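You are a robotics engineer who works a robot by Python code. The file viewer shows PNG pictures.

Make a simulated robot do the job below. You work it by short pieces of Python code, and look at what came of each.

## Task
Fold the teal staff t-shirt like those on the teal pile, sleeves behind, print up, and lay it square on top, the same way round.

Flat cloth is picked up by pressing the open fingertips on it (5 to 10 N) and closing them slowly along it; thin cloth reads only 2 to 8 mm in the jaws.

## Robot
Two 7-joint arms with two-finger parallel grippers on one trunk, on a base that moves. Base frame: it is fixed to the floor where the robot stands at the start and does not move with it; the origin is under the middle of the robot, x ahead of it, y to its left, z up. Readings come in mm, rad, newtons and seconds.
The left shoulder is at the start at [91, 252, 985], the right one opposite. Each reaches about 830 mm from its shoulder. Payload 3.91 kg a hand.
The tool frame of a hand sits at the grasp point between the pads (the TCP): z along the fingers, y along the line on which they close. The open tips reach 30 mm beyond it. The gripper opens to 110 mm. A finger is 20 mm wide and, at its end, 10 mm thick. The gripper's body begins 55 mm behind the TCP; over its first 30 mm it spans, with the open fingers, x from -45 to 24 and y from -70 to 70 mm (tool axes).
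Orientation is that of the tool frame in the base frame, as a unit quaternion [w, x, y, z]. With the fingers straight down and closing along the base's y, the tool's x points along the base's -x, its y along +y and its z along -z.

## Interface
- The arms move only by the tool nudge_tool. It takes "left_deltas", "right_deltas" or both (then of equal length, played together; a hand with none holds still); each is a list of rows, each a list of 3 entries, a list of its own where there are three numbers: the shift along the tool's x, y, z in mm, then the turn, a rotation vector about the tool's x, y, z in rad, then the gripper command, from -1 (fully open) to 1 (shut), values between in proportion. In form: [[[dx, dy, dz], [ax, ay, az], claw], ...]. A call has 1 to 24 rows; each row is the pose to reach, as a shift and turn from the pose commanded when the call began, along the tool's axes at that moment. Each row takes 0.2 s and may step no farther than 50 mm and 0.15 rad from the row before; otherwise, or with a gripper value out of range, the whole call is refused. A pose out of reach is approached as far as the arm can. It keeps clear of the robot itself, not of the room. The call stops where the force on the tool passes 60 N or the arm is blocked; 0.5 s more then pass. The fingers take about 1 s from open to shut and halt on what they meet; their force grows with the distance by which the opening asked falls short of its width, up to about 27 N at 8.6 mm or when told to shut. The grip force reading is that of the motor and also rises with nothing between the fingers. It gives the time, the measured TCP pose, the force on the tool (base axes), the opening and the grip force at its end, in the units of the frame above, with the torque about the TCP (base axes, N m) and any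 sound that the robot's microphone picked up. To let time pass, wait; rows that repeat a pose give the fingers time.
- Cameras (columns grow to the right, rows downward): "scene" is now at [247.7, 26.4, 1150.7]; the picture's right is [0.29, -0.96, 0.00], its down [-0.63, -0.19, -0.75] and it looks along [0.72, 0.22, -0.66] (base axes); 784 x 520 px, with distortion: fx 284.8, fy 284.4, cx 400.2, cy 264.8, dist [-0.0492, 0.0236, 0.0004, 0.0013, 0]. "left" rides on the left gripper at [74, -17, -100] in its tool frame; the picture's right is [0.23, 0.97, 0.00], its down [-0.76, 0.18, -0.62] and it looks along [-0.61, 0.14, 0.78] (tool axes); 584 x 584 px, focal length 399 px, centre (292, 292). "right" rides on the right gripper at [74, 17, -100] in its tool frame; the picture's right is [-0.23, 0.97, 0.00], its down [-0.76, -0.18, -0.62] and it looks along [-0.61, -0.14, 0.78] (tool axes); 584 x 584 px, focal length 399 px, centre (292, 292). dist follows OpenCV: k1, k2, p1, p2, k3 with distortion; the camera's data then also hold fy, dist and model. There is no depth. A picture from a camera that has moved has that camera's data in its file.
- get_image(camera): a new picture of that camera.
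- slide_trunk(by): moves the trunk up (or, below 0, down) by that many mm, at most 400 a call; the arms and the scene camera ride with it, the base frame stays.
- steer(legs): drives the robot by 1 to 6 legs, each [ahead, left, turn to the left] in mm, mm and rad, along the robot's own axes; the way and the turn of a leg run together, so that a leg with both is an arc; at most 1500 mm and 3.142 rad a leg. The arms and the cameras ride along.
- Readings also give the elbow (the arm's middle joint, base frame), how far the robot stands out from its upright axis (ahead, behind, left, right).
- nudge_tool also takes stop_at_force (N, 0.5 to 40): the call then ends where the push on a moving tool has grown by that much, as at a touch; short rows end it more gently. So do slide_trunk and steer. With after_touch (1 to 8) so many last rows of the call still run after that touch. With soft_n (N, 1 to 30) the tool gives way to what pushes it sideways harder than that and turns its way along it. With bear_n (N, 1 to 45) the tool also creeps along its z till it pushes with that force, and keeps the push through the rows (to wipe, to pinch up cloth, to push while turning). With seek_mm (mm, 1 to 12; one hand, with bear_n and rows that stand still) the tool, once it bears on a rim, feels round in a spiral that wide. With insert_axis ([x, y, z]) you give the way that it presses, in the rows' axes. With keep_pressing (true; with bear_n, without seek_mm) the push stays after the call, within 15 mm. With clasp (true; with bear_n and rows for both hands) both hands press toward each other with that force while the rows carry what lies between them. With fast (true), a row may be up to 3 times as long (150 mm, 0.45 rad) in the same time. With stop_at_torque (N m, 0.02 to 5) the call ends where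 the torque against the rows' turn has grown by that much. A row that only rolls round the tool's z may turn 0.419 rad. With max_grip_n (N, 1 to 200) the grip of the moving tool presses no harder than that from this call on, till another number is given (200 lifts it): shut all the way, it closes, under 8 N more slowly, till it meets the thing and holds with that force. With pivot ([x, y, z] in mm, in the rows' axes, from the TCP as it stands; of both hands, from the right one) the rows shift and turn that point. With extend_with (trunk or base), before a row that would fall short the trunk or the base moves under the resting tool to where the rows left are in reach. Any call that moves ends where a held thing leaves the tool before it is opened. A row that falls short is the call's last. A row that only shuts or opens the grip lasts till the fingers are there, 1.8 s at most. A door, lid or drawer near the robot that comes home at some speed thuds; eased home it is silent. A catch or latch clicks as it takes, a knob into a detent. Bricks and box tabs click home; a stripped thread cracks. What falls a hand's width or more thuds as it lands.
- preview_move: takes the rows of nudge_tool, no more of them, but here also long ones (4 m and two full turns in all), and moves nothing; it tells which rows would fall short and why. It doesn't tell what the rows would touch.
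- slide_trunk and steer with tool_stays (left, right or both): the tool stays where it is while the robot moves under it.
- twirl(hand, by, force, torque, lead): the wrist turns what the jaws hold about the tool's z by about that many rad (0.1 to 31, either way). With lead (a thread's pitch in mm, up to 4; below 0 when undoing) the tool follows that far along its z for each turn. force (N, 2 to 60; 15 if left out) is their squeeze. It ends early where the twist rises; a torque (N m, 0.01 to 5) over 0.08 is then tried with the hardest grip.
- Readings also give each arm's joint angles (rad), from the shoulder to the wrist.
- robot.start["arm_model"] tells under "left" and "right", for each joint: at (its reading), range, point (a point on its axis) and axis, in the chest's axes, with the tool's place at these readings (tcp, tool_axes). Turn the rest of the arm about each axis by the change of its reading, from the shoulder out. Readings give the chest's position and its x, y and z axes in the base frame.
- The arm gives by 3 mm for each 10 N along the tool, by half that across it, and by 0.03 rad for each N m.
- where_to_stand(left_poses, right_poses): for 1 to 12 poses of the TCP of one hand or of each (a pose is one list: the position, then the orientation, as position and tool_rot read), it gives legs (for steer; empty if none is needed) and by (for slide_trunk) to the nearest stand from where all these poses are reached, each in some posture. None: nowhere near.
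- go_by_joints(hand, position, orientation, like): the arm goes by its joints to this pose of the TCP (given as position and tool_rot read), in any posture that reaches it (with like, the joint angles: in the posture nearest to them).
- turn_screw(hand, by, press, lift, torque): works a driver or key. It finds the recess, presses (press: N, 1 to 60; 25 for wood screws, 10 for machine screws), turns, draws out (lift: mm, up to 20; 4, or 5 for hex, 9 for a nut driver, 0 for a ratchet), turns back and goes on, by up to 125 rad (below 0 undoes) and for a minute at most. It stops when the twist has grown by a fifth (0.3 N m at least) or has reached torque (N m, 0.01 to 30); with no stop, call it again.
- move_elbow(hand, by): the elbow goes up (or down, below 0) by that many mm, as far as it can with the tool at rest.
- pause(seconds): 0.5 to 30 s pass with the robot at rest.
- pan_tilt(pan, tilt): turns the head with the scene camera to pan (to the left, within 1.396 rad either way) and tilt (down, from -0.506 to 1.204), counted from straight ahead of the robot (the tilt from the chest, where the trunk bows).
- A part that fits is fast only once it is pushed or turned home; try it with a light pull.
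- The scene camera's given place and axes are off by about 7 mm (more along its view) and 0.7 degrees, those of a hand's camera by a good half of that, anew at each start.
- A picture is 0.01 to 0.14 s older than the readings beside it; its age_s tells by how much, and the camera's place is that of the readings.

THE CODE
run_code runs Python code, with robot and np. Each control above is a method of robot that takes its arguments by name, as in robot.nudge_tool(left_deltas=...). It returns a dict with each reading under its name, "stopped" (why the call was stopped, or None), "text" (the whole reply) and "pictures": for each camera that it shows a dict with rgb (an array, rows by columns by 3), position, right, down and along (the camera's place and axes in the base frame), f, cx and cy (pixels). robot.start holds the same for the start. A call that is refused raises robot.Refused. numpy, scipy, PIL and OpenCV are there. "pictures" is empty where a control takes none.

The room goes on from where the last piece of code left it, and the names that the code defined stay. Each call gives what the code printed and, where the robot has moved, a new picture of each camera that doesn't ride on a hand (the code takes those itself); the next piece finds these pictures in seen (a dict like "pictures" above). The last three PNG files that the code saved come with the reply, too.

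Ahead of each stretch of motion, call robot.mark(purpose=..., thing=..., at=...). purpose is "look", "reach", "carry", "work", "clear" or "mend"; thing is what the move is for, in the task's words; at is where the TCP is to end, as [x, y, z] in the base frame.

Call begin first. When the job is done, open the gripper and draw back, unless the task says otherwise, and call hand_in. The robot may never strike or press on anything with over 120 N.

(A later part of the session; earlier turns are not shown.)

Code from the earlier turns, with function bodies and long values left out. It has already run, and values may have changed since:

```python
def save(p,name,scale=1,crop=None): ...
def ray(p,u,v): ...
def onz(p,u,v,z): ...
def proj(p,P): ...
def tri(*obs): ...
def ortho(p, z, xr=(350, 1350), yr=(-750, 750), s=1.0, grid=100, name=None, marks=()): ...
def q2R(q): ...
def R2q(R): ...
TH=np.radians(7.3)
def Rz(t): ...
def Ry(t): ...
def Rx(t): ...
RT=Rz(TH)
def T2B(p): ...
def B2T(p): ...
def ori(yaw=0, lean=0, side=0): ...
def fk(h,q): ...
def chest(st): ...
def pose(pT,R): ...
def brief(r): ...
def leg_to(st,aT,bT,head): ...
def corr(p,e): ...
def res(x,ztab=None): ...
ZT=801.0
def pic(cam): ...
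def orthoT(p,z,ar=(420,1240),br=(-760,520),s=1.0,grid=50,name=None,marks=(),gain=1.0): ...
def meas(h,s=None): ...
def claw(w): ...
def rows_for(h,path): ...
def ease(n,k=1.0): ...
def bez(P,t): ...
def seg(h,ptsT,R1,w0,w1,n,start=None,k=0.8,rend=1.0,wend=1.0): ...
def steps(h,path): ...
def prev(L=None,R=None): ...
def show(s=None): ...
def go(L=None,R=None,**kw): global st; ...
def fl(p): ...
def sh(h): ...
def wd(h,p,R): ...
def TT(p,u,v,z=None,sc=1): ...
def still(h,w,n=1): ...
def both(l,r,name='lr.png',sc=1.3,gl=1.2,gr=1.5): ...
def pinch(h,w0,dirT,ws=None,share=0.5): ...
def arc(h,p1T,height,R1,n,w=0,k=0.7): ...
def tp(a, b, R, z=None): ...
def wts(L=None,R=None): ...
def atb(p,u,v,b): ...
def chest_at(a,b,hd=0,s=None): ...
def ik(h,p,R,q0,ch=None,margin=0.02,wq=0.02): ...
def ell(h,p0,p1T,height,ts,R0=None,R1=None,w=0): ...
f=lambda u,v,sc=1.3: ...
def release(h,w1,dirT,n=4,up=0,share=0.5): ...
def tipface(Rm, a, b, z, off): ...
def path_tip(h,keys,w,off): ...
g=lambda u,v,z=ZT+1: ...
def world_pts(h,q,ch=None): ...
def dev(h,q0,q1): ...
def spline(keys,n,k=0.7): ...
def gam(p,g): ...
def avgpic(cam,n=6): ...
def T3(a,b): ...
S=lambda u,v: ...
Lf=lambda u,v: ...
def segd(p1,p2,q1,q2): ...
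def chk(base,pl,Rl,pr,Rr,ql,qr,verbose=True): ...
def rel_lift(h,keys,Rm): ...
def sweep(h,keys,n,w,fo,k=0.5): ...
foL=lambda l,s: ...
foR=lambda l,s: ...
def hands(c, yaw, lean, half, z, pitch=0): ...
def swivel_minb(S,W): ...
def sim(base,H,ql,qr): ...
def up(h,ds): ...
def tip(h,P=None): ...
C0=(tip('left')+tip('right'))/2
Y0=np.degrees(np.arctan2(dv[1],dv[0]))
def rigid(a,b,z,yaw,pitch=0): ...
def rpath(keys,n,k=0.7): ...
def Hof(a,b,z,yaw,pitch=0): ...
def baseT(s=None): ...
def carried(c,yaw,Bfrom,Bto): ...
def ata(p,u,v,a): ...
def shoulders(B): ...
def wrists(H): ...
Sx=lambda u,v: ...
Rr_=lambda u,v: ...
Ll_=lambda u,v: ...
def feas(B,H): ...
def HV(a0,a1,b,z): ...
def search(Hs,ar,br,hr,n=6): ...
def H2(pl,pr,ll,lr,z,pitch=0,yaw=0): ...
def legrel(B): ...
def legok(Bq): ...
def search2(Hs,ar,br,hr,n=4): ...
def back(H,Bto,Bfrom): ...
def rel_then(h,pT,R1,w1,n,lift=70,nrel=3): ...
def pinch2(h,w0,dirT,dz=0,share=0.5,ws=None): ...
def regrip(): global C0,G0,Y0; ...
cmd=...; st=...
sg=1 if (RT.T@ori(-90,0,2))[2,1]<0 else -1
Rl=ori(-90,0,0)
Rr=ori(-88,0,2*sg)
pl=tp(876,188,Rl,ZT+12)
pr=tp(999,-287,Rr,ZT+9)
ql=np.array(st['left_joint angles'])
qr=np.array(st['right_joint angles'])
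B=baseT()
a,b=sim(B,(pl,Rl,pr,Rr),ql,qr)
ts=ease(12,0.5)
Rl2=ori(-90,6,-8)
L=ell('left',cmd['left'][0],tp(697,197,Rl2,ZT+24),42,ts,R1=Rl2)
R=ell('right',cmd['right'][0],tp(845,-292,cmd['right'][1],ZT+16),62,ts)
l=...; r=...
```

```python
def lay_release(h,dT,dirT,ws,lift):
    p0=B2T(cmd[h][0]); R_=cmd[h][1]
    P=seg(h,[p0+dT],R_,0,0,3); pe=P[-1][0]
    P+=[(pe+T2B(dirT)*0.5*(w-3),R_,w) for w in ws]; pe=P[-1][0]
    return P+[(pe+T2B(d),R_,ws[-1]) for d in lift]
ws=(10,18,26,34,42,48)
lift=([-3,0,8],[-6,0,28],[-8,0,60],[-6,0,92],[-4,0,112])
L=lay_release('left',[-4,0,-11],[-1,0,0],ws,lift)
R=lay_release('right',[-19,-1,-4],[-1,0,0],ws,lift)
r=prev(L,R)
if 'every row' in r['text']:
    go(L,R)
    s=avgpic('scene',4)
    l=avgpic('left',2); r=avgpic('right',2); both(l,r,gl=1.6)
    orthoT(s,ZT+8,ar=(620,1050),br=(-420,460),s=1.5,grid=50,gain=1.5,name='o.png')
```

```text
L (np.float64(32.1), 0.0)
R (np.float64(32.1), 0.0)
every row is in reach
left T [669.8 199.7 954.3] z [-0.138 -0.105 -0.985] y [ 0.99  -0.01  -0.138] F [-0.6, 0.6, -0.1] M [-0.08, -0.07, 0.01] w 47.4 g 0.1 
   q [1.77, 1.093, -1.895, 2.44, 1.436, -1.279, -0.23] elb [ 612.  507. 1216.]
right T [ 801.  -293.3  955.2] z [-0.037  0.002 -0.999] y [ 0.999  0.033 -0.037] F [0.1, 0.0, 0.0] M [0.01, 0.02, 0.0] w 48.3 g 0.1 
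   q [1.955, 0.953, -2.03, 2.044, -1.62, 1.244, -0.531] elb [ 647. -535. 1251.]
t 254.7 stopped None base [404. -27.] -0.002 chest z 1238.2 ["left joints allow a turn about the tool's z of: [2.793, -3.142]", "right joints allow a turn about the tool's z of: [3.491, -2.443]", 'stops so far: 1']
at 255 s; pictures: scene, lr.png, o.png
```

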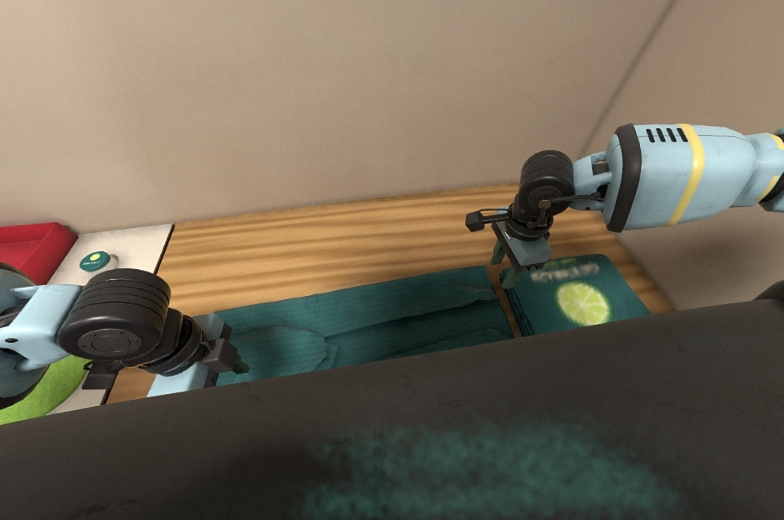

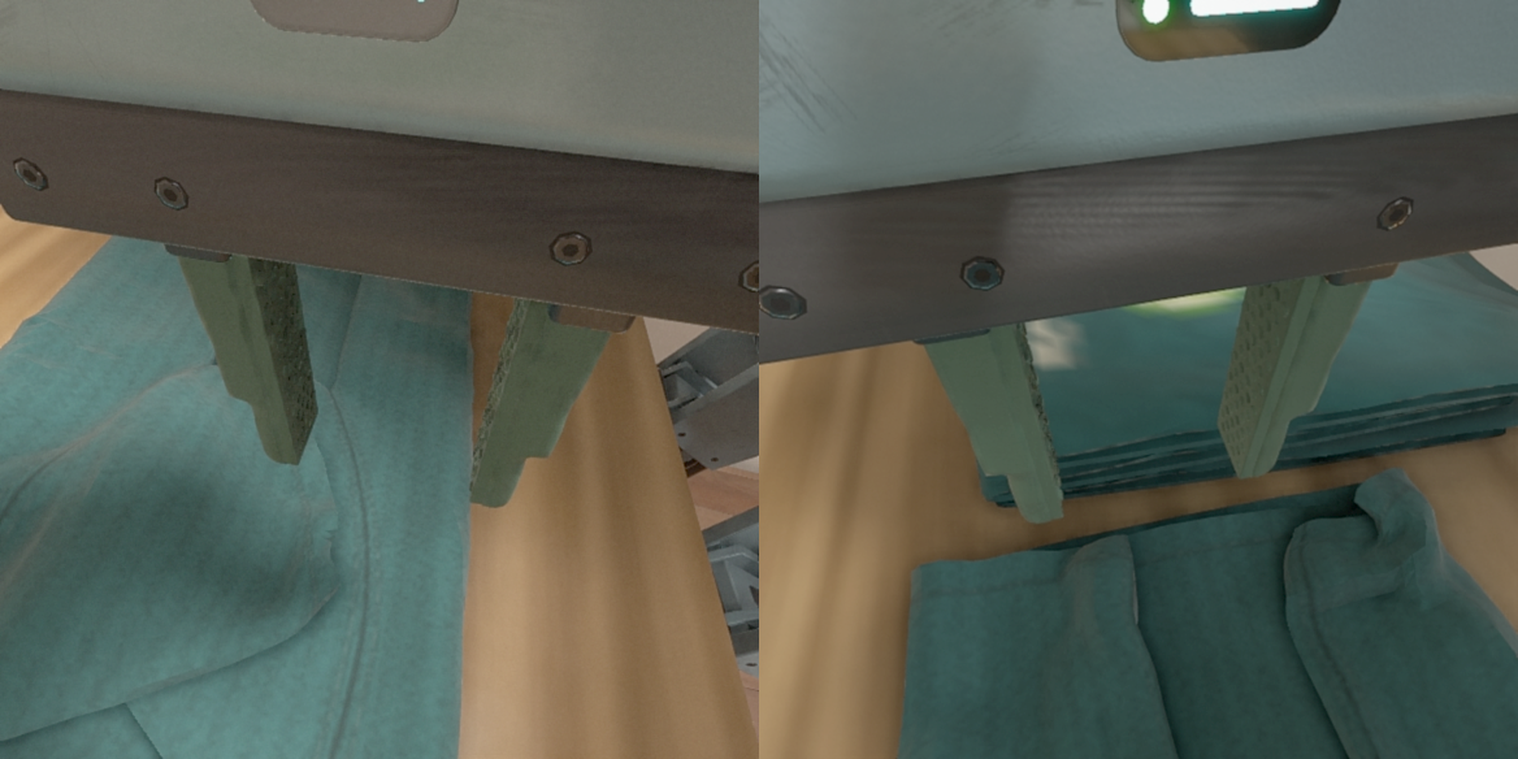

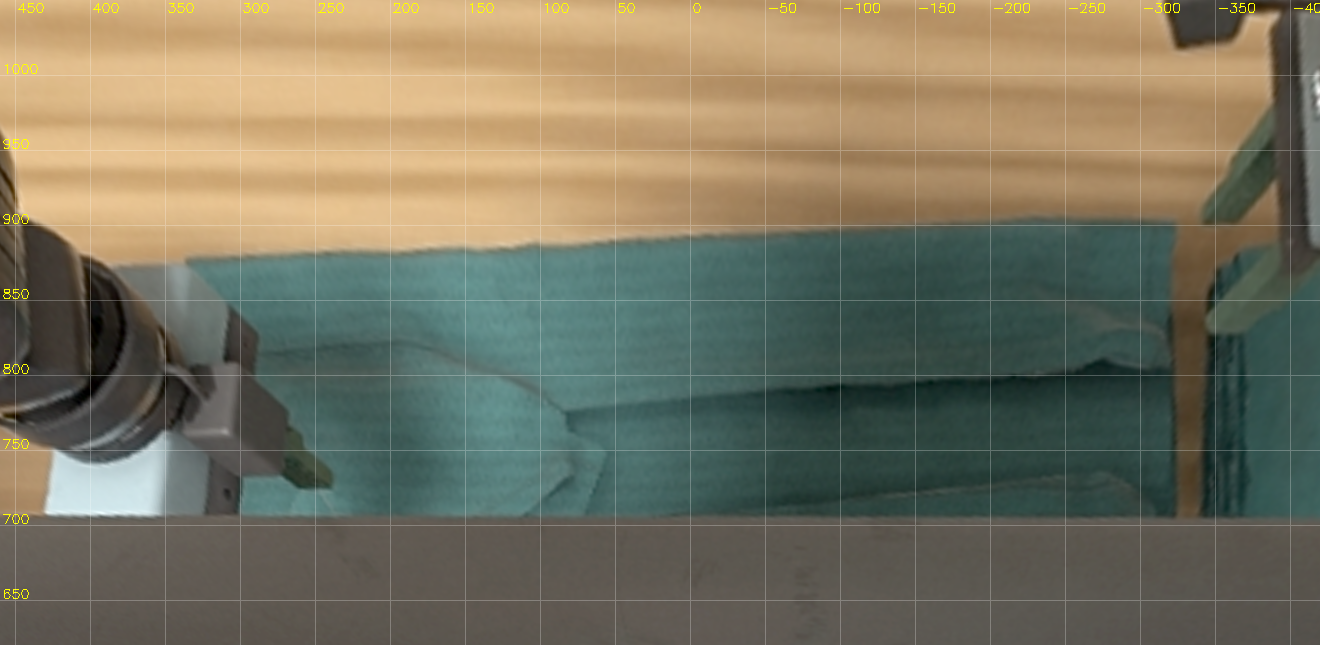

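```python
orthoT(r,ZT+7,ar=(600,940),br=(-380,-200),s=3,grid=20,gain=1.7,name='or.png')
for ll,lr in [(0,0),(0,12),(10,15),(15,20)]:
    Hh=H2((668,-268),(877,-264),ll,lr,ZT+2,4,2)
    Hs=H2((629,358),(852,366),ll,lr,ZT+4,-7,2)
    Hm=H2((650,-90),(865,-86),ll,lr,ZT+170,0,2)
    print(ll,lr,'hem',search2([Hh,Hm],range(260,420,10),range(-300,-100,20),range(5,45,5),3))
    print('   sh',search2([Hs],range(240,420,10),range(60,200,10),range(5,45,5),3), round(feas((343,117,37),Hs),1))
```

```text
0 0 hem [(12.3, 380, -300, 20), (11.1, 370, -300, 20), (10.9, 390, -300, 20)]
   sh [(17.5, 360, 150, 40), (16.5, 340, 160, 40), (16.1, 350, 150, 40)] 5.9
0 12 hem [(12.4, 380, -300, 20), (11.8, 370, -300, 20), (11.2, 360, -300, 20)]
   sh [(23.4, 360, 150, 40), (22.7, 340, 160, 40), (22.1, 350, 150, 40)] 11.8
10 15 hem [(12.1, 340, -300, 20), (11.5, 350, -300, 20), (11.5, 330, -300, 20)]
   sh [(24.6, 360, 150, 40), (24.0, 340, 160, 40), (23.4, 350, 150, 40)] 13.1
15 20 hem [(12.0, 330, -300, 20), (12.0, 320, -300, 20), (11.4, 310, -300, 20)]
   sh [(26.3, 360, 150, 40), (26.0, 340, 160, 40), (25.4, 320, 170, 40)] 15.0
at 255 s; pictures: or.png
```

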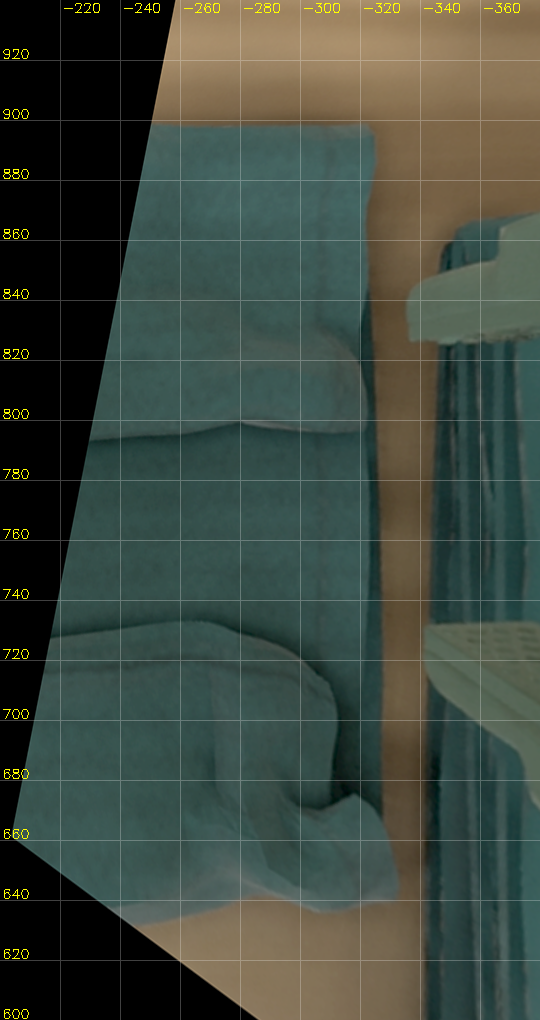

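```python
robot.mark(purpose='mend',thing='teal staff t-shirt',at=list(map(float,T2B([735,355,ZT+31]))))
Rl=ori(-88,0,0); pl=tp(737,313,Rl,ZT+8)
L=seg('left',[[725,300,ZT+150],pl],Rl,48,48,9)
R=seg('right',[[850,-250,ZT+150]],ori(-140,0,0),48,52,9,k=0.6)
r=prev(L,R)
if 'every row' in r['text'] and steps('right',R)[1]<0.15:
    go(L,R)
    go(still('left',48,5),bear_n=3.5)
    l=avgpic('left',2); save(gam(l,1.6)[::-1,::-1],'l0.png',1.3)
    print(tip('left').round(1))
```

```text
L (np.float64(28.2), 0.029)
R (np.float64(9.8), 0.135)
every row is in reach
left T [736.9 312.9 837.8] z [-0.003  0.    -1.   ] y [ 0.999  0.034 -0.003] F [0.0, 0.4, 0.0] M [-0.05, 0.0, 0.0] w 47.4 g 0.2 
   q [1.593, 1.185, -2.018, 2.077, 1.143, -1.063, -0.511] elb [ 578.  523. 1189.]
right T [ 852.  -250.5  950.9] z [-0.006  0.007 -1.   ] y [ 0.641 -0.768 -0.009] F [0.0, -0.1, 0.2] M [0.01, 0.0, 0.0] w 51.3 g 0.1 
   q [1.904, 0.773, -1.976, 1.861, -1.595, 1.223, 0.38] elb [ 690. -492. 1246.]
t 256.9 stopped None base [404. -27.] -0.002 chest z 1238.7 ["left joints allow a turn about the tool's z of: [2.618, -3.491]", "right joints allow a turn about the tool's z of: [2.618, -3.316]", 'stops so far: 1']
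left T [736.9 313.  832.1] z [-0.003  0.    -1.   ] y [ 0.999  0.034 -0.003] F [-0.1, 0.6, 2.4] M [-0.07, 0.11, -0.02] w 47.7 g 0.1 
   q [1.58, 1.176, -2.019, 2.065, 1.134, -1.051, -0.51] elb [ 580.  522. 1186.]
right T [ 850.8 -250.3  951.3] z [-0.006  0.007 -1.   ] y [ 0.641 -0.767 -0.009] F [-0.2, 0.0, 0.3] M [0.01, -0.03, 0.0] w 51.3 g 0.2 
   q [1.904, 0.773, -1.976, 1.864, -1.597, 1.223, 0.38] elb [ 689. -492. 1246.]
t 258.2 stopped None base [404. -27.] -0.002 chest z 1238.7 ["left joints allow a turn about the tool's z of: [2.618, -3.491]", 'stops so far: 1']
[736.9 313.  802.1]
at 258 s; pictures: scene, l0.png
```

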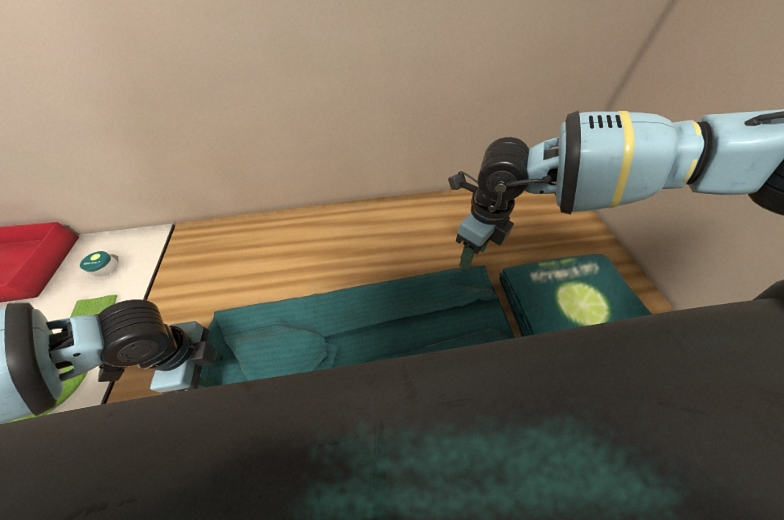

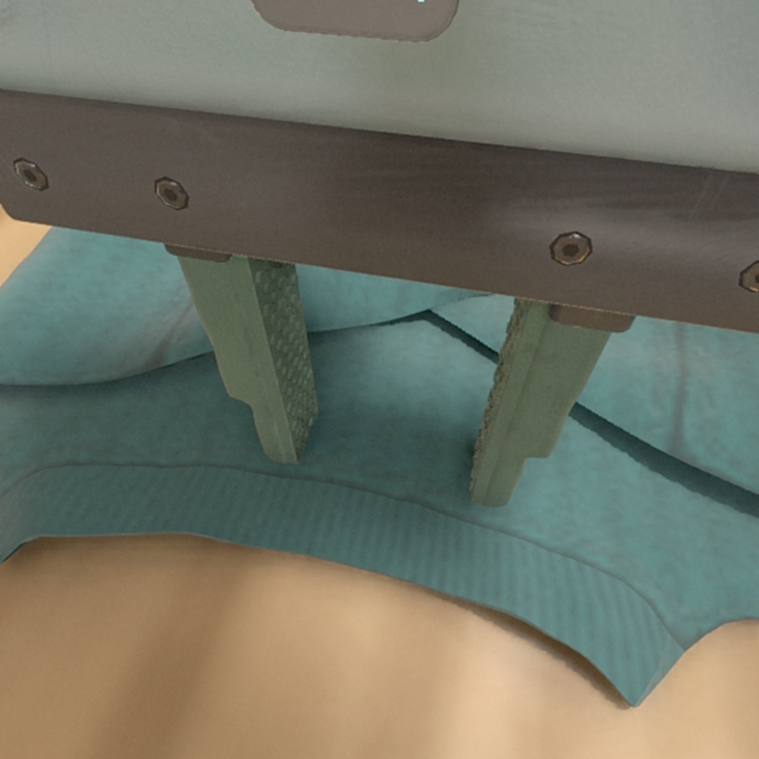

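```python
p0=B2T(cmd['left'][0])
L=seg('left',[p0+[-1.5,42,0]],cmd['left'][1],48,48,6)
go(L,bear_n=4)
s=avgpic('scene',3); l=avgpic('left',2); r=avgpic('right',2); both(l,r,gl=1.6)
orthoT(s,ZT+8,ar=(620,1050),br=(-420,460),s=1.5,grid=50,gain=1.5,name='o.png')
```

```text
left T [735.3 353.7 832.3] z [-0.006 -0.003 -1.   ] y [ 0.999  0.035 -0.006] F [0.1, -1.0, 3.0] M [-0.14, 0.06, 0.03] w 47.7 g 0.1 
   q [1.581, 1.269, -2.014, 2.021, 1.182, -1.021, -0.656] elb [ 552.  535. 1193.]
right T [ 850.7 -250.5  951.1] z [-0.006  0.007 -1.   ] y [ 0.641 -0.767 -0.009] F [-0.1, 0.1, 0.1] M [-0.01, -0.01, -0.01] w 51.3 g 0.2 
   q [1.904, 0.773, -1.976, 1.864, -1.597, 1.223, 0.38] elb [ 689. -492. 1246.]
t 260.0 stopped None base [404. -27.] -0.002 chest z 1238.7 ["left joints allow a turn about the tool's z of: [2.443, -3.665]", 'stops so far: 1']
at 260 s; pictures: scene, lr.png, o.png
```

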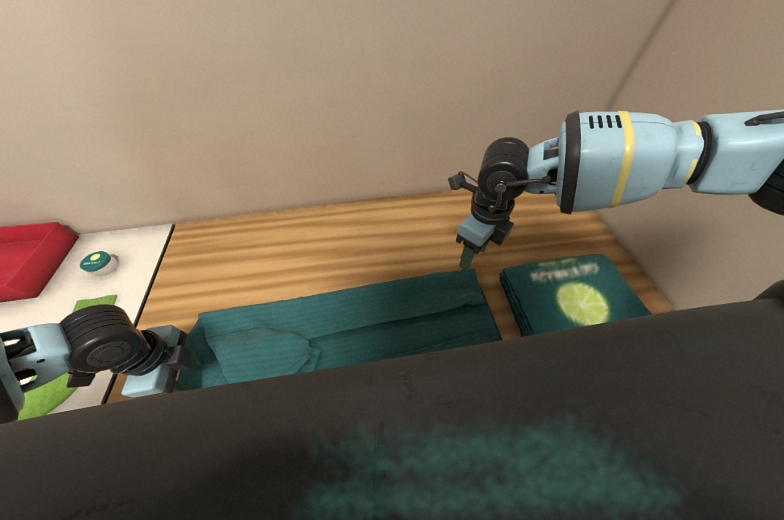

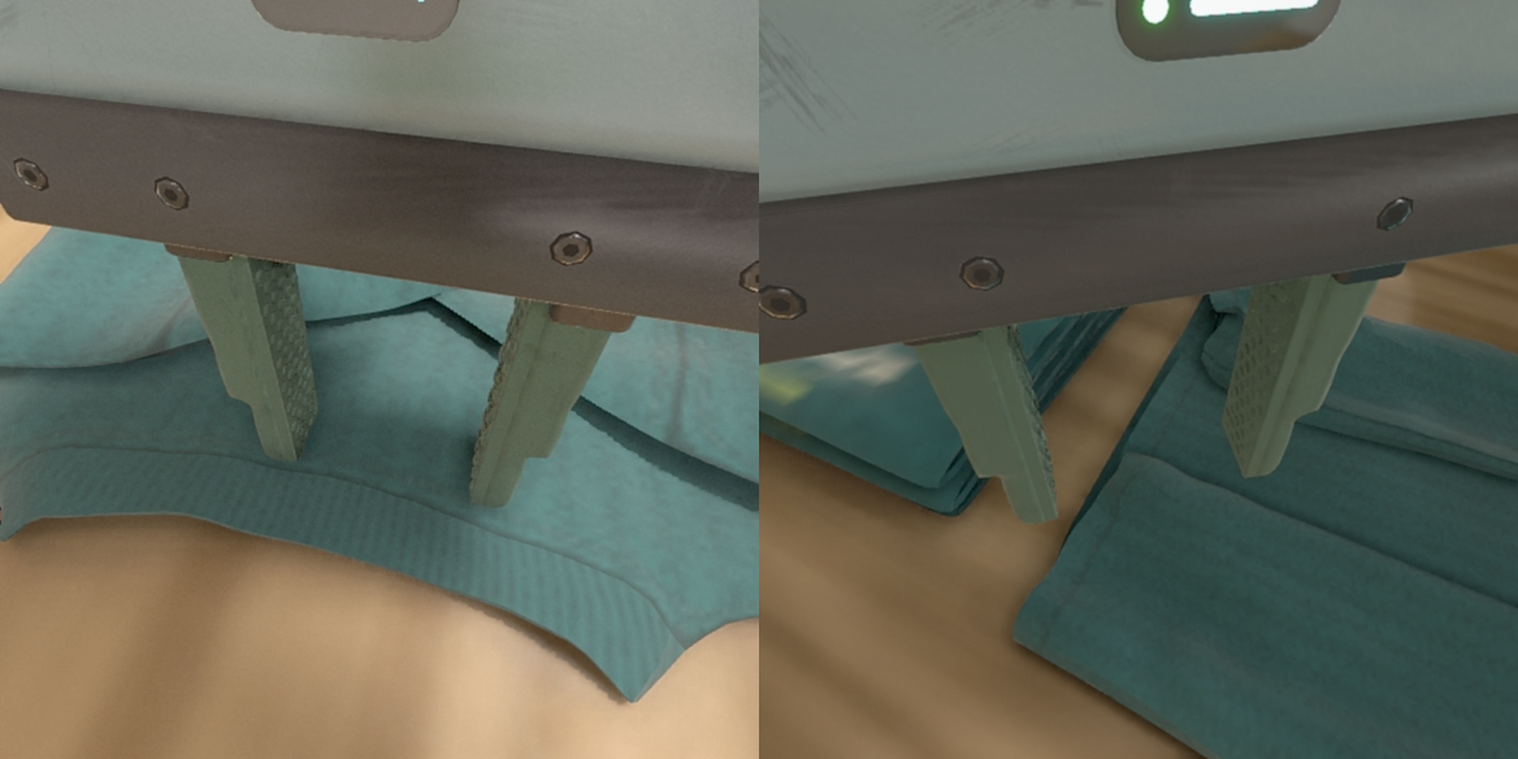

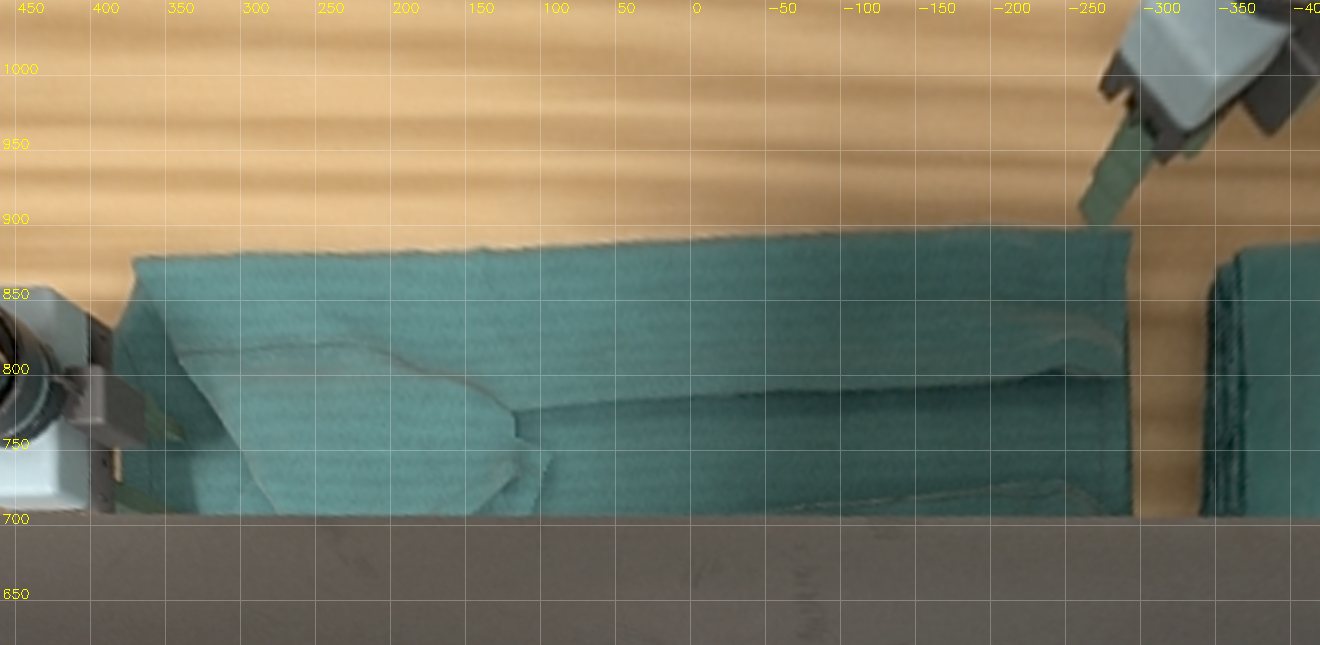

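```python
B=baseT(); B7=(362,-280,21)
Hh=H2((670,-280),(868,-272),0,10,ZT+2,4,2)
Hhi=H2((670,-272),(868,-264),0,10,ZT+100,4,2)
Hb=back(Hhi,B7,B); print(Hb[0].round(),Hb[2].round())
ql=np.array(st['left_joint angles']); qr=np.array(st['right_joint angles'])
a,b=sim(B,Hb,ql,qr); sim(B7,Hh,a,b)
robot.mark(purpose='reach',thing='hem of the teal staff t-shirt',at=list(map(float,T2B(Hh[0]))))
p0=B2T(cmd['left'][0])
L=seg('left',[p0+[0,0,140],[715,100,ZT+170],Hb[0]],Hb[1],48,52,19,k=0.6)
R=seg('right',[Hb[2]],Hb[3],52,52,19,k=0.7)
r=prev(L,R)
```

```text
[ 693. -133.  931.] [ 876. -195.  930.]
(np.float64(403.80031833452466), np.float64(-27.330256364266873), np.float64(-0.13802756086471038)) L [ 1.5 -0.1 -1.7  1.7  1.3 -1.6  1.5] 0 464 | R [ 1.8  0.7 -1.9  1.9 -1.9  1.2  1.6] 0 432 elb [ 712. -461. 1213.] minb -468 gap 159 head 225
(362, -280, 21) L [ 1.4 -0.2 -1.8  1.5  1.1 -1.4  1.5] 0 501 | R [ 1.6  0.6 -1.9  1.7 -2.   1.   1.6] 0 465 elb [ 801. -561. 1161.] minb -585 gap 158 head 266
L (np.float64(43.4), 0.085)
R (np.float64(4.7), 0.078)
every row is in reach
at 260 s; pictures: scene
```

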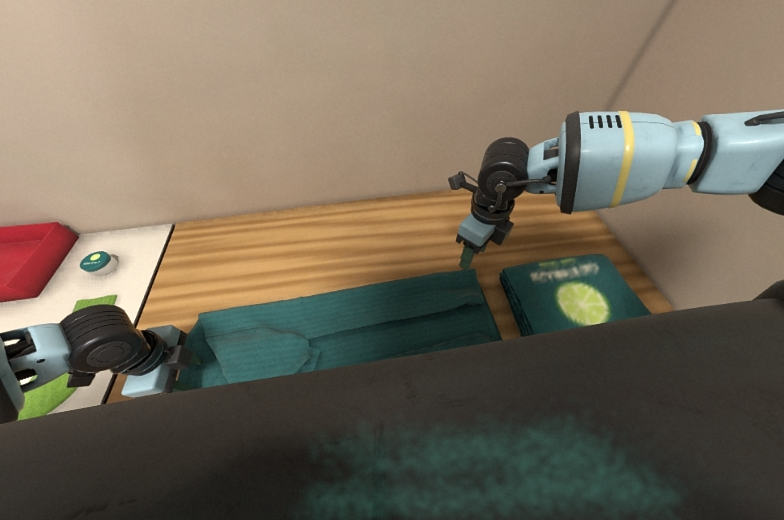

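```python
Hhi=H2((670,-272),(868,-264),8,8,ZT+100,4,2)
Hb=back(Hhi,B7,B); sim(B,Hb,ql,qr)
L=seg('left',[p0+[0,0,140],[715,100,ZT+170],Hb[0]],Hb[1],48,52,19,k=0.6)
R=seg('right',[Hb[2]],Hb[3],52,52,19,k=0.7)
r=prev(L,R)
if 'every row' in r['text']:
    go(L,R)
    st=robot.steer(legs=[leg_to(st,B7[0],B7[1],TH+np.radians(B7[2]))])
    cmd={h:meas(h) for h in ('left','right')}; show()
    s=avgpic('scene',3)
    l=avgpic('left',3); r=avgpic('right',3); both(l,r,gl=1.6)
    orthoT(l,ZT+6,ar=(580,780),br=(-360,-160),s=4,grid=20,gain=1.8,name='ol.png')
    orthoT(r,ZT+6,ar=(760,960),br=(-360,-160),s=4,grid=20,gain=1.7,name='or.png')
```

```text
(np.float64(403.80031833452466), np.float64(-27.330256364266873), np.float64(-0.13802756086471038)) L [ 1.4 -0.1 -1.6  1.8  1.  -1.7  1.5] 0 441 | R [ 1.8  0.7 -1.9  1.8 -1.8  1.2  1.6] 0 438 elb [ 713. -459. 1217.] minb -467 gap 195 head 210
L (np.float64(43.3), 0.085)
R (np.float64(4.7), 0.077)
every row is in reach
left T [ 688.2 -131.   926.8] z [ 0.157  0.022 -0.987] y [0.328 0.942 0.073] F [0.8, 0.3, -0.4] M [-0.04, 0.1, -0.01] w 50.4 g 0.1 
   q [1.504, -0.105, -1.709, 1.817, 1.11, -1.627, 1.606] elb [ 744.  161. 1131.]
right T [ 878.4 -195.6  931.2] z [ 0.148  0.02  -0.989] y [-0.329 -0.942 -0.068] F [-0.2, -0.3, -0.1] M [0.04, -0.02, 0.01] w 51.3 g 0.1 
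   q [1.82, 0.642, -1.932, 1.824, -1.801, 1.154, 1.587] elb [ 716. -457. 1226.]
t 264.3 stopped None base [404. -27.] -0.002 chest z 1238.6 ["left joints allow a turn about the tool's z of: [4.712, -1.571]", "right joints allow a turn about the tool's z of: [1.396, -4.538]", 'stops so far: 1']
left T [ 664.  -268.9  926.7] z [ 0.138  0.079 -0.987] y [-0.034  0.997  0.075] F [0.5, 0.4, 0.0] M [-0.05, 0.08, 0.0] w 50.4 g 0.1 
   q [1.504, -0.105, -1.709, 1.817, 1.112, -1.628, 1.606] elb [ 612.   22. 1131.]
right T [ 864.7 -260.1  931.3] z [ 0.131  0.072 -0.989] y [ 0.036 -0.997 -0.067] F [0.1, -0.2, -0.1] M [0.03, 0.01, 0.01] w 51.3 g 0.1 
   q [1.82, 0.642, -1.932, 1.824, -1.801, 1.154, 1.585] elb [ 807. -562. 1226.]
t 267.0 stopped None base [ 368. -275.] 0.368 chest z 1238.4 ['stops so far: 1']
at 267 s; pictures: scene, lr.png, ol.png, or.png
```

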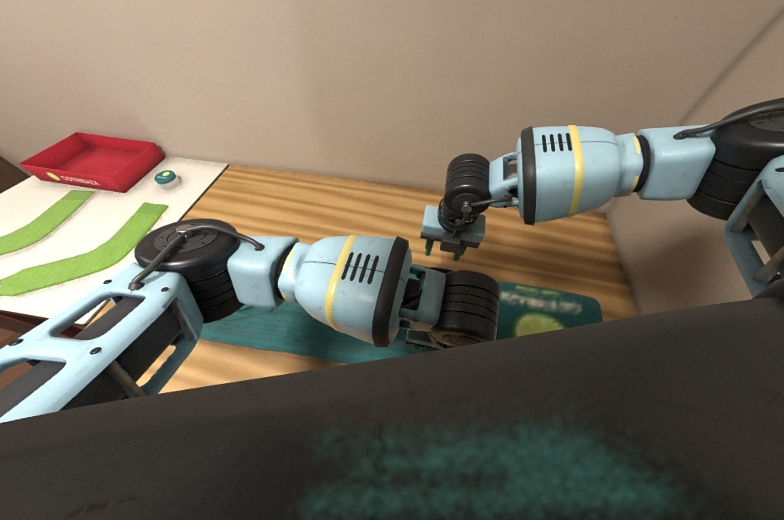

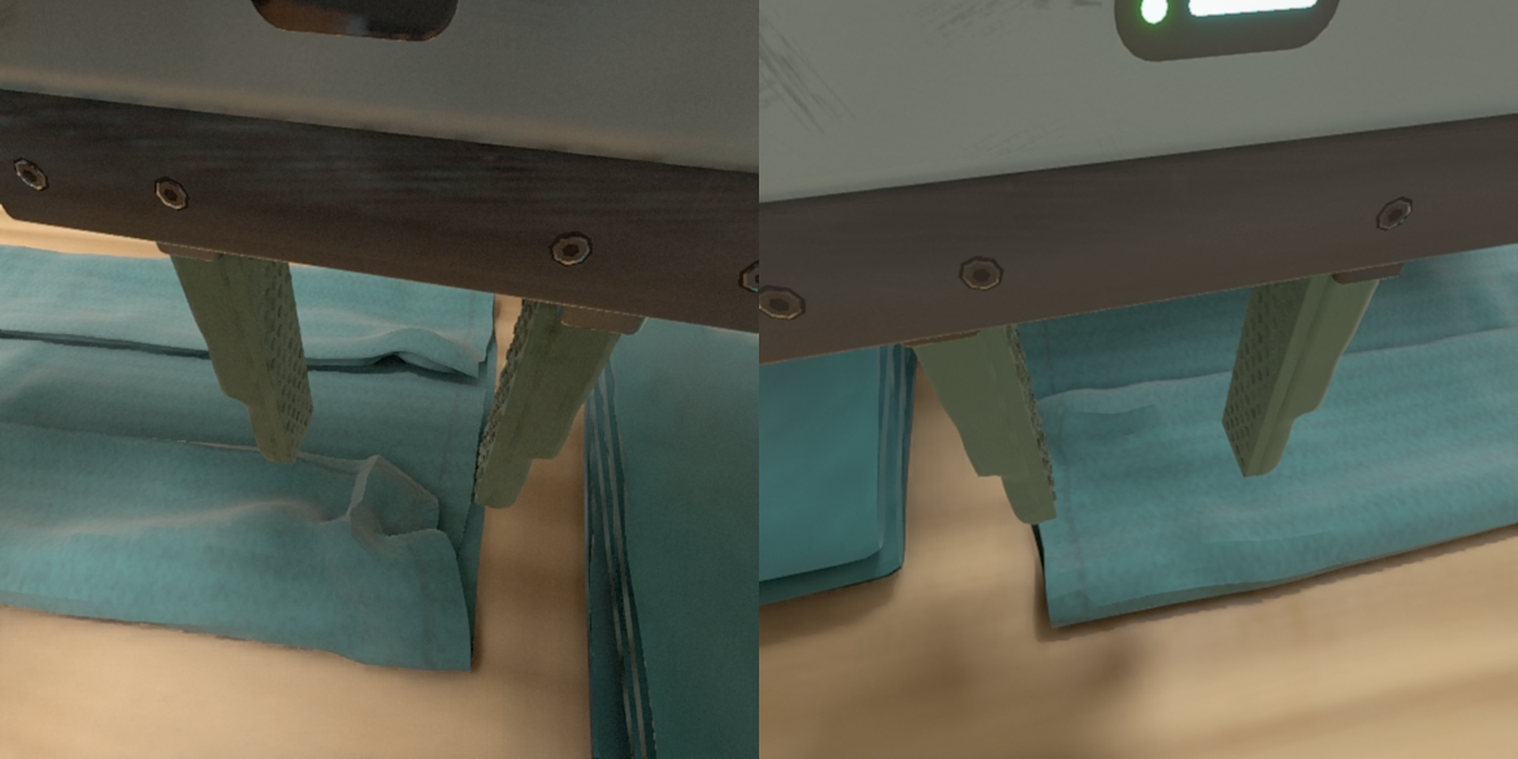

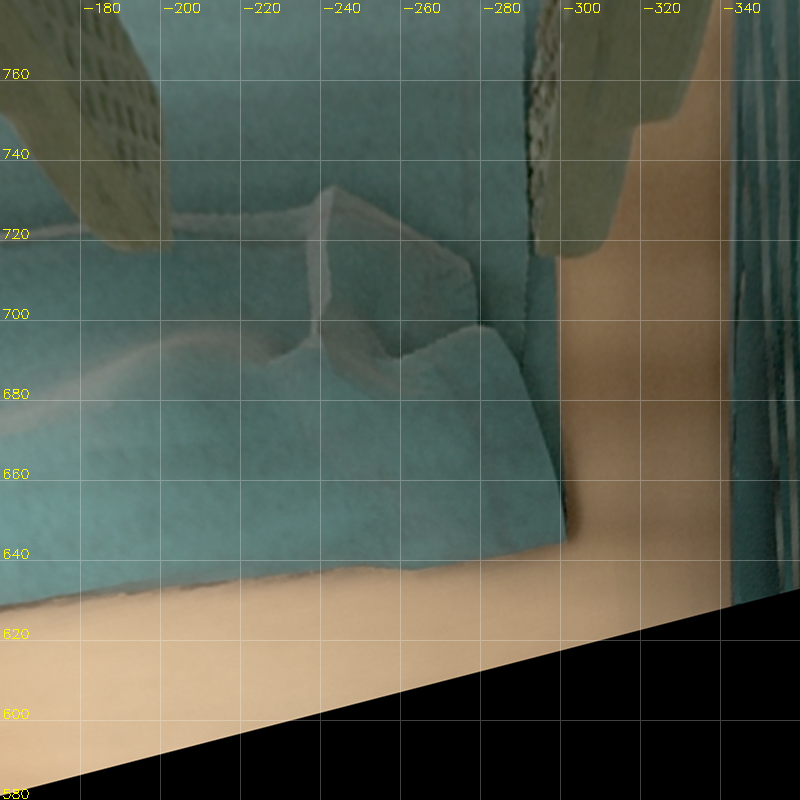

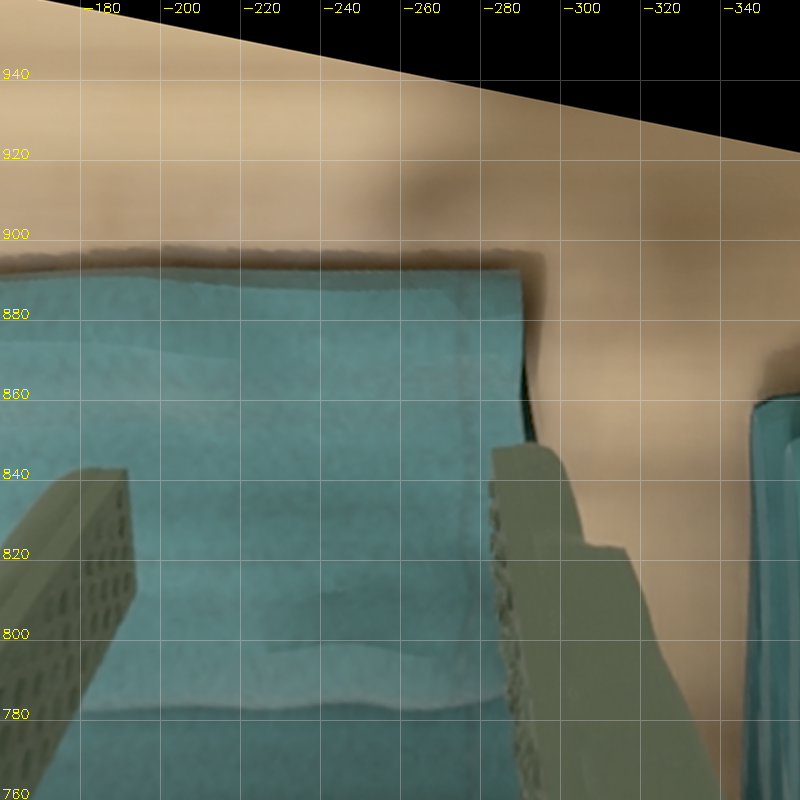

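```python
H=H2((666,-281),(864,-273),8,8,ZT+10,4,2)
L=seg('left',[H[0]+[0,0,40],H[0]],H[1],52,52,6); R=seg('right',[H[2]+[0,0,40],H[2]-[0,0,3]],H[3],52,52,6)
r=prev(L,R)
if 'every row' in r['text']:
    go(L,R)
    go(still('left',52,7),still('right',52,7),bear_n=6)
    l=avgpic('left',2); r=avgpic('right',2); both(l,r,gl=1.6)
    print(tip('left').round(1),tip('right').round(1))
```

```text
L (np.float64(20.8), 0.001)
R (np.float64(22.7), 0.001)
every row is in reach
left T [ 661.8 -284.3  840.7] z [ 0.139  0.073 -0.988] y [-0.034  0.997  0.069] F [0.3, 0.8, 0.0] M [-0.11, 0.05, -0.01] w 50.4 g 0.1 
   q [1.36, -0.147, -1.843, 1.653, 0.965, -1.494, 1.573] elb [ 595.    2. 1086.]
right T [ 860.1 -275.6  837.7] z [ 0.141  0.073 -0.987] y [ 0.036 -0.997 -0.069] F [0.1, -0.1, 0.2] M [0.01, 0.02, 0.01] w 51.3 g 0.1 
   q [1.651, 0.614, -2.005, 1.726, -1.969, 1.009, 1.618] elb [ 803. -557. 1177.]
t 268.7 stopped None base [ 368. -276.] 0.368 chest z 1239.3 ["left joints allow a turn about the tool's z of: [2.793, -1.92]", "right joints allow a turn about the tool's z of: [1.571, -4.712]", 'stops so far: 1']
left T [ 662.9 -283.8  832. ] z [ 0.139  0.069 -0.988] y [-0.034  0.997  0.065] F [-0.9, 2.9, 8.1] M [-0.28, 0.08, -0.05] w 50.1 g 0.1 
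   q [1.346, -0.145, -1.852, 1.63, 0.953, -1.475, 1.56] elb [ 593.    2. 1082.]
right T [ 860.9 -275.2  830.3] z [ 0.141  0.071 -0.987] y [ 0.036 -0.997 -0.067] F [-0.2, -1.7, 7.4] M [-0.1, 0.04, 0.03] w 51.3 g 0.1 
   q [1.634, 0.606, -2.005, 1.703, -1.976, 1.0, 1.613] elb [ 802. -554. 1172.]
t 270.3 stopped None base [ 368. -276.] 0.368 chest z 1239.1 ["left joints allow a turn about the tool's z of: [2.618, -1.92]", "right joints allow a turn about the tool's z of: [1.571, -4.712]", 'stops so far: 1']
[ 667.1 -281.8  802.4] [ 865.1 -273.1  800.7]
at 270 s; pictures: scene, lr.png
```

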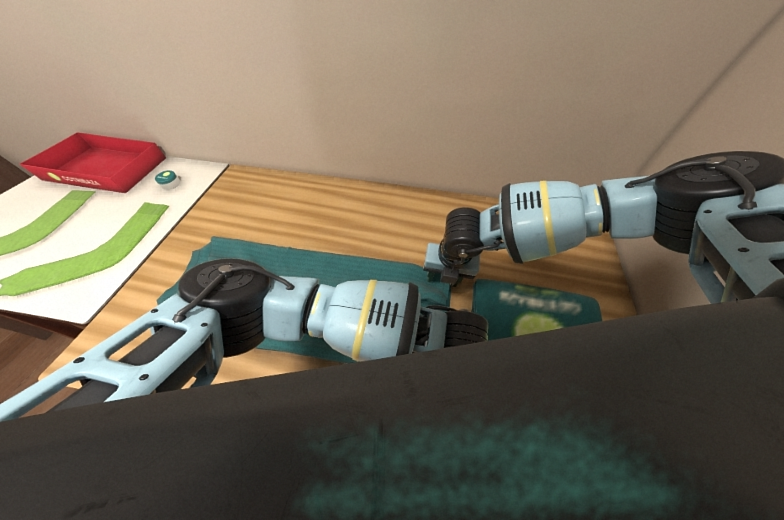

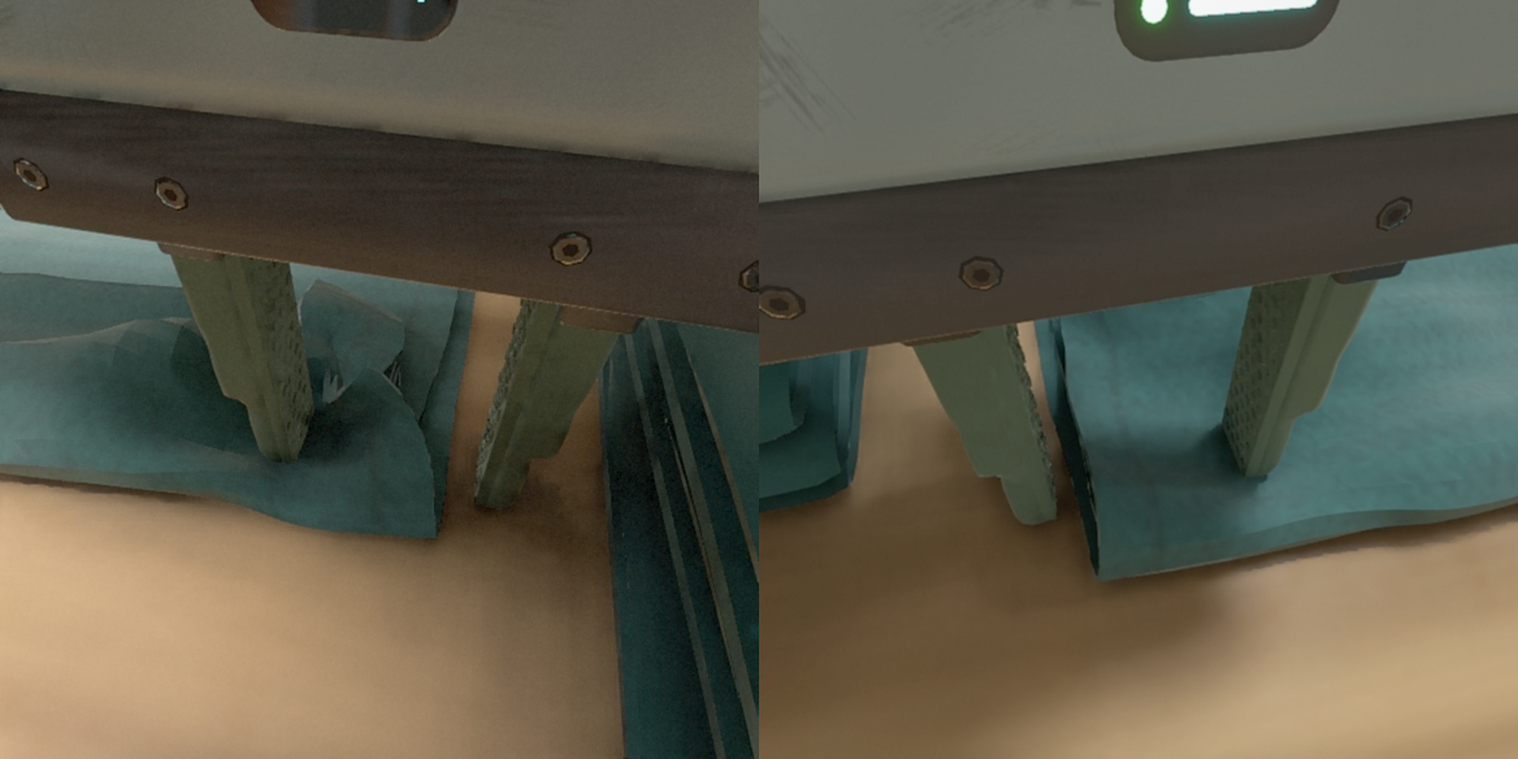

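```python
ws=[45,39,33,27,21,15,9,0,0,0,0]
L=pinch2('left',50,[-0.035,1,0],0,ws=ws); R=pinch2('right',51,[-0.035,1,0],0,ws=ws)
go(L,R)
l=avgpic('left',2); r=avgpic('right',2); both(l,r,gl=1.6)
```

```text
left T [ 662.4 -261.5  832. ] z [ 0.143  0.071 -0.987] y [-0.03   0.997  0.067] F [0.7, -0.7, 4.9] M [-0.12, 0.05, 0.0] w 4.2 g 8.8 
   q [1.358, -0.08, -1.854, 1.691, 0.941, -1.471, 1.555] elb [ 591.   24. 1083.]
right T [ 860.  -252.2  831.3] z [ 0.139  0.075 -0.987] y [ 0.034 -0.997 -0.071] F [0.3, -2.4, 6.6] M [0.04, 0.04, 0.02] w 6.9 g 17.5 
   q [1.625, 0.548, -1.983, 1.66, -1.962, 1.016, 1.621] elb [ 805. -535. 1168.]
t 272.6 stopped None base [ 368. -276.] 0.368 chest z 1239.0 ["left joints allow a turn about the tool's z of: [3.316, -2.094]", "right joints allow a turn about the tool's z of: [1.571, -4.712]", 'stops so far: 1']
at 273 s; pictures: scene, lr.png
```

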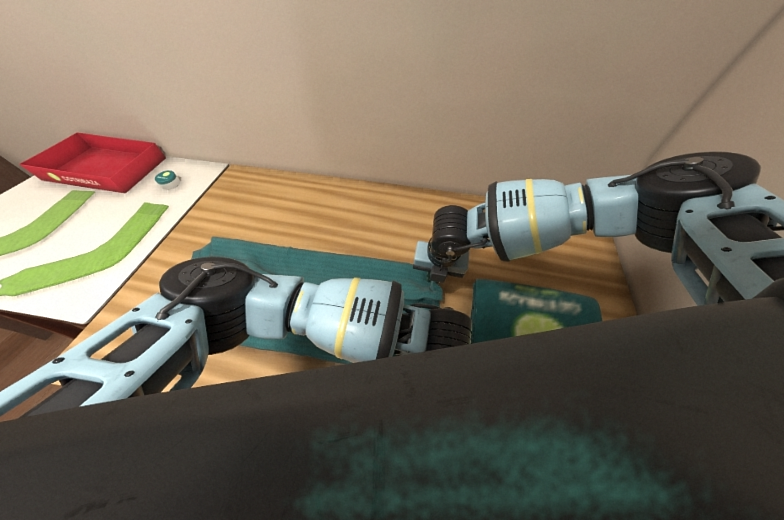

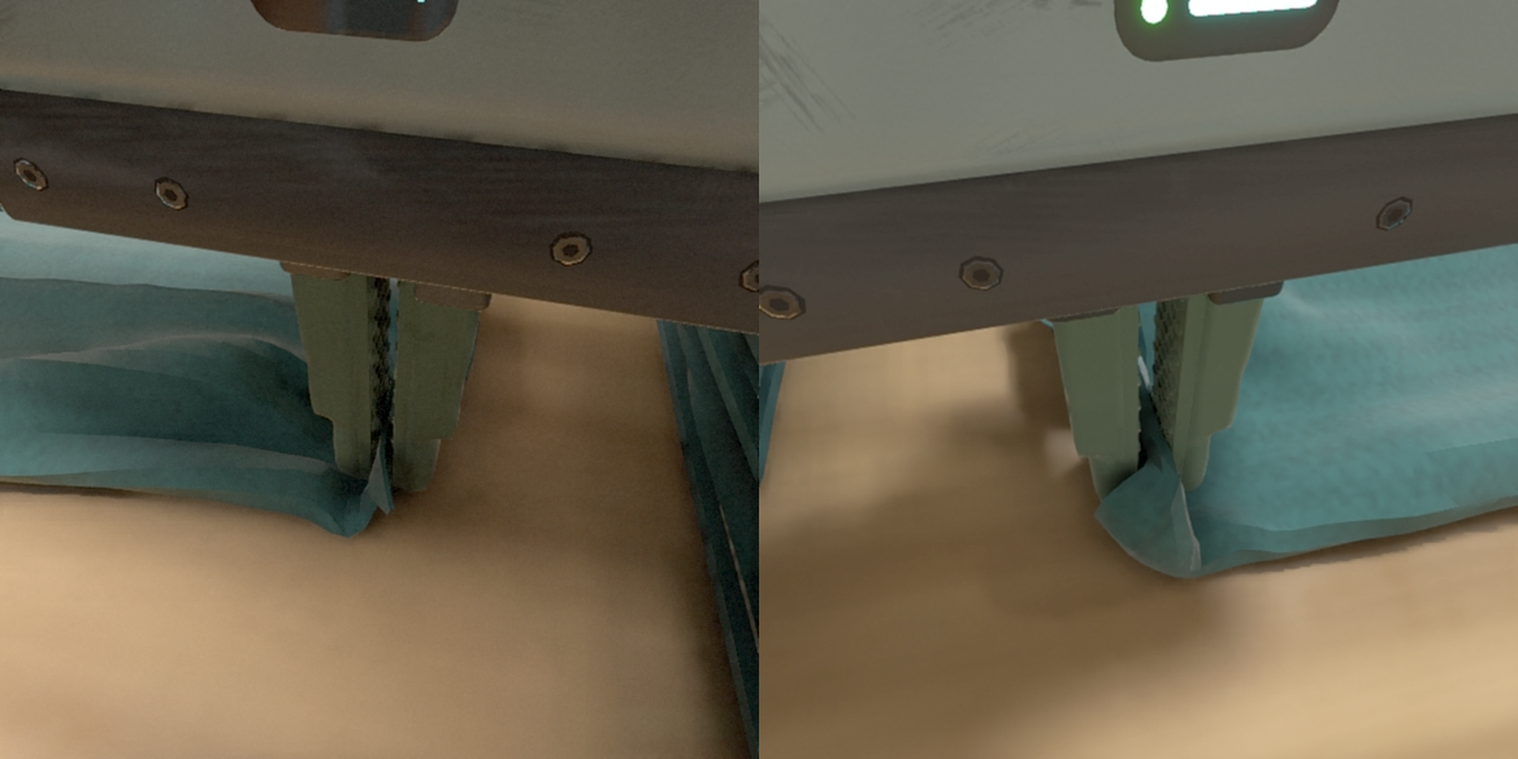

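```python
cmd={h:meas(h) for h in ('left','right')}; regrip()
robot.mark(purpose='work',thing='teal staff t-shirt: fold hem to shoulders',at=list(map(float,T2B([740,330,ZT+45]))))
L,R=rpath([(C0[0],C0[1],C0[2],Y0,0),(C0[0],-240,ZT+45,Y0,0),(763,-180,ZT+112,Y0,-2),(760,-100,ZT+140,Y0,-4)],9,0.7)
r=prev(L,R)
ql=np.array(st['left_joint angles']); qr=np.array(st['right_joint angles']); B=baseT()
a,b=sim(B,Hof(760,-100,ZT+140,Y0,-4),ql,qr)
a,b=sim((357,10,21),Hof(748,185,ZT+140,Y0,-4),a,b)
a,b=sim((343,117,37),Hof(748,185,ZT+140,Y0,-4),a,b)
a,b=sim((343,117,37),Hof(740,330,ZT+15,Y0,-11),a,b)
a,b=sim((343,117,37),Hof(740,355,ZT+4,Y0,-11),a,b)
if 'every row' in r['text']:
    go(L,R)
    s=avgpic('scene',2); save(gam(s,1.3),'s.png',1.6)
    l=avgpic('left',2); r=avgpic('right',2); both(l,r,gl=1.6)
```

```text
C0 [ 765.5 -254.7  802. ] Y0 2.73 len 197.7
L (np.float64(46.7), 0.019)
R (np.float64(46.7), 0.019)
every row is in reach
(np.float64(368.17602207632393), np.float64(-275.5153476089022), np.float64(21.061410858975748)) L [ 1.6  0.5 -1.6  2.2  1.2 -1.5  1.4] 0 349 | R [ 1.8  0.1 -1.8  1.3 -1.7  1.3  1.6] 0 539 elb [ 795. -396. 1225.] minb -403 gap 195 head 221
(357, 10, 21) L [ 1.6  0.5 -1.6  2.2  1.2 -1.5  1.4] 0 348 | R [ 1.8  0.1 -1.8  1.3 -1.7  1.3  1.6] 0 538 elb [ 784. -111. 1225.] minb -118 gap 195 head 220
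(343, 117, 37) L [ 1.6 -0.1 -1.6  1.8  1.2 -1.5  1.3] 0 444 | R [ 1.9  0.9 -1.9  2.  -1.8  1.3  1.8] 0 406 elb [ 842. -109. 1238.] minb -120 gap 196 head 190
(343, 117, 37) L [ 1.4  0.3 -1.8  1.8  1.1 -1.2  1. ] 0 449 | R [ 1.6  0.3 -1.9  1.2 -1.8  1.3  1.7] 0 559 elb [ 800.   78. 1158.] minb 55 gap 196 head 317
(343, 117, 37) L [ 1.4  0.3 -1.8  1.8  1.1 -1.1  0.9] 0 456 | R [ 1.6  0.2 -1.9  1.1 -1.8  1.3  1.6] 0 582 elb [ 783.  104. 1147.] minb 83 gap 196 head 337
left T [ 657.6 -103.4  969. ] z [ 0.138  0.006 -0.99 ] y [-0.037  0.999  0.001] F [0.4, 0.9, -0.3] M [-0.11, 0.04, -0.01] w 3.9 g 7.6 
   q [1.592, 0.45, -1.611, 2.18, 1.194, -1.553, 1.405] elb [ 540.  190. 1164.]
right T [855.  -95.5 967.6] z [ 0.144  0.007 -0.99 ] y [ 0.033 -0.999 -0.002] F [-0.1, -0.3, -0.2] M [0.06, 0.03, 0.0] w 5.4 g 26.4 
   q [1.815, 0.138, -1.817, 1.346, -1.662, 1.326, 1.571] elb [ 797. -396. 1227.]
t 275.5 stopped None base [ 368. -276.] 0.368 chest z 1238.0 ["left joints allow a turn about the tool's z of: [4.538, -1.745]", "right joints allow a turn about the tool's z of: [1.396, -4.538]", 'stops so far: 1']
at 276 s; pictures: scene, s.png, lr.png
```

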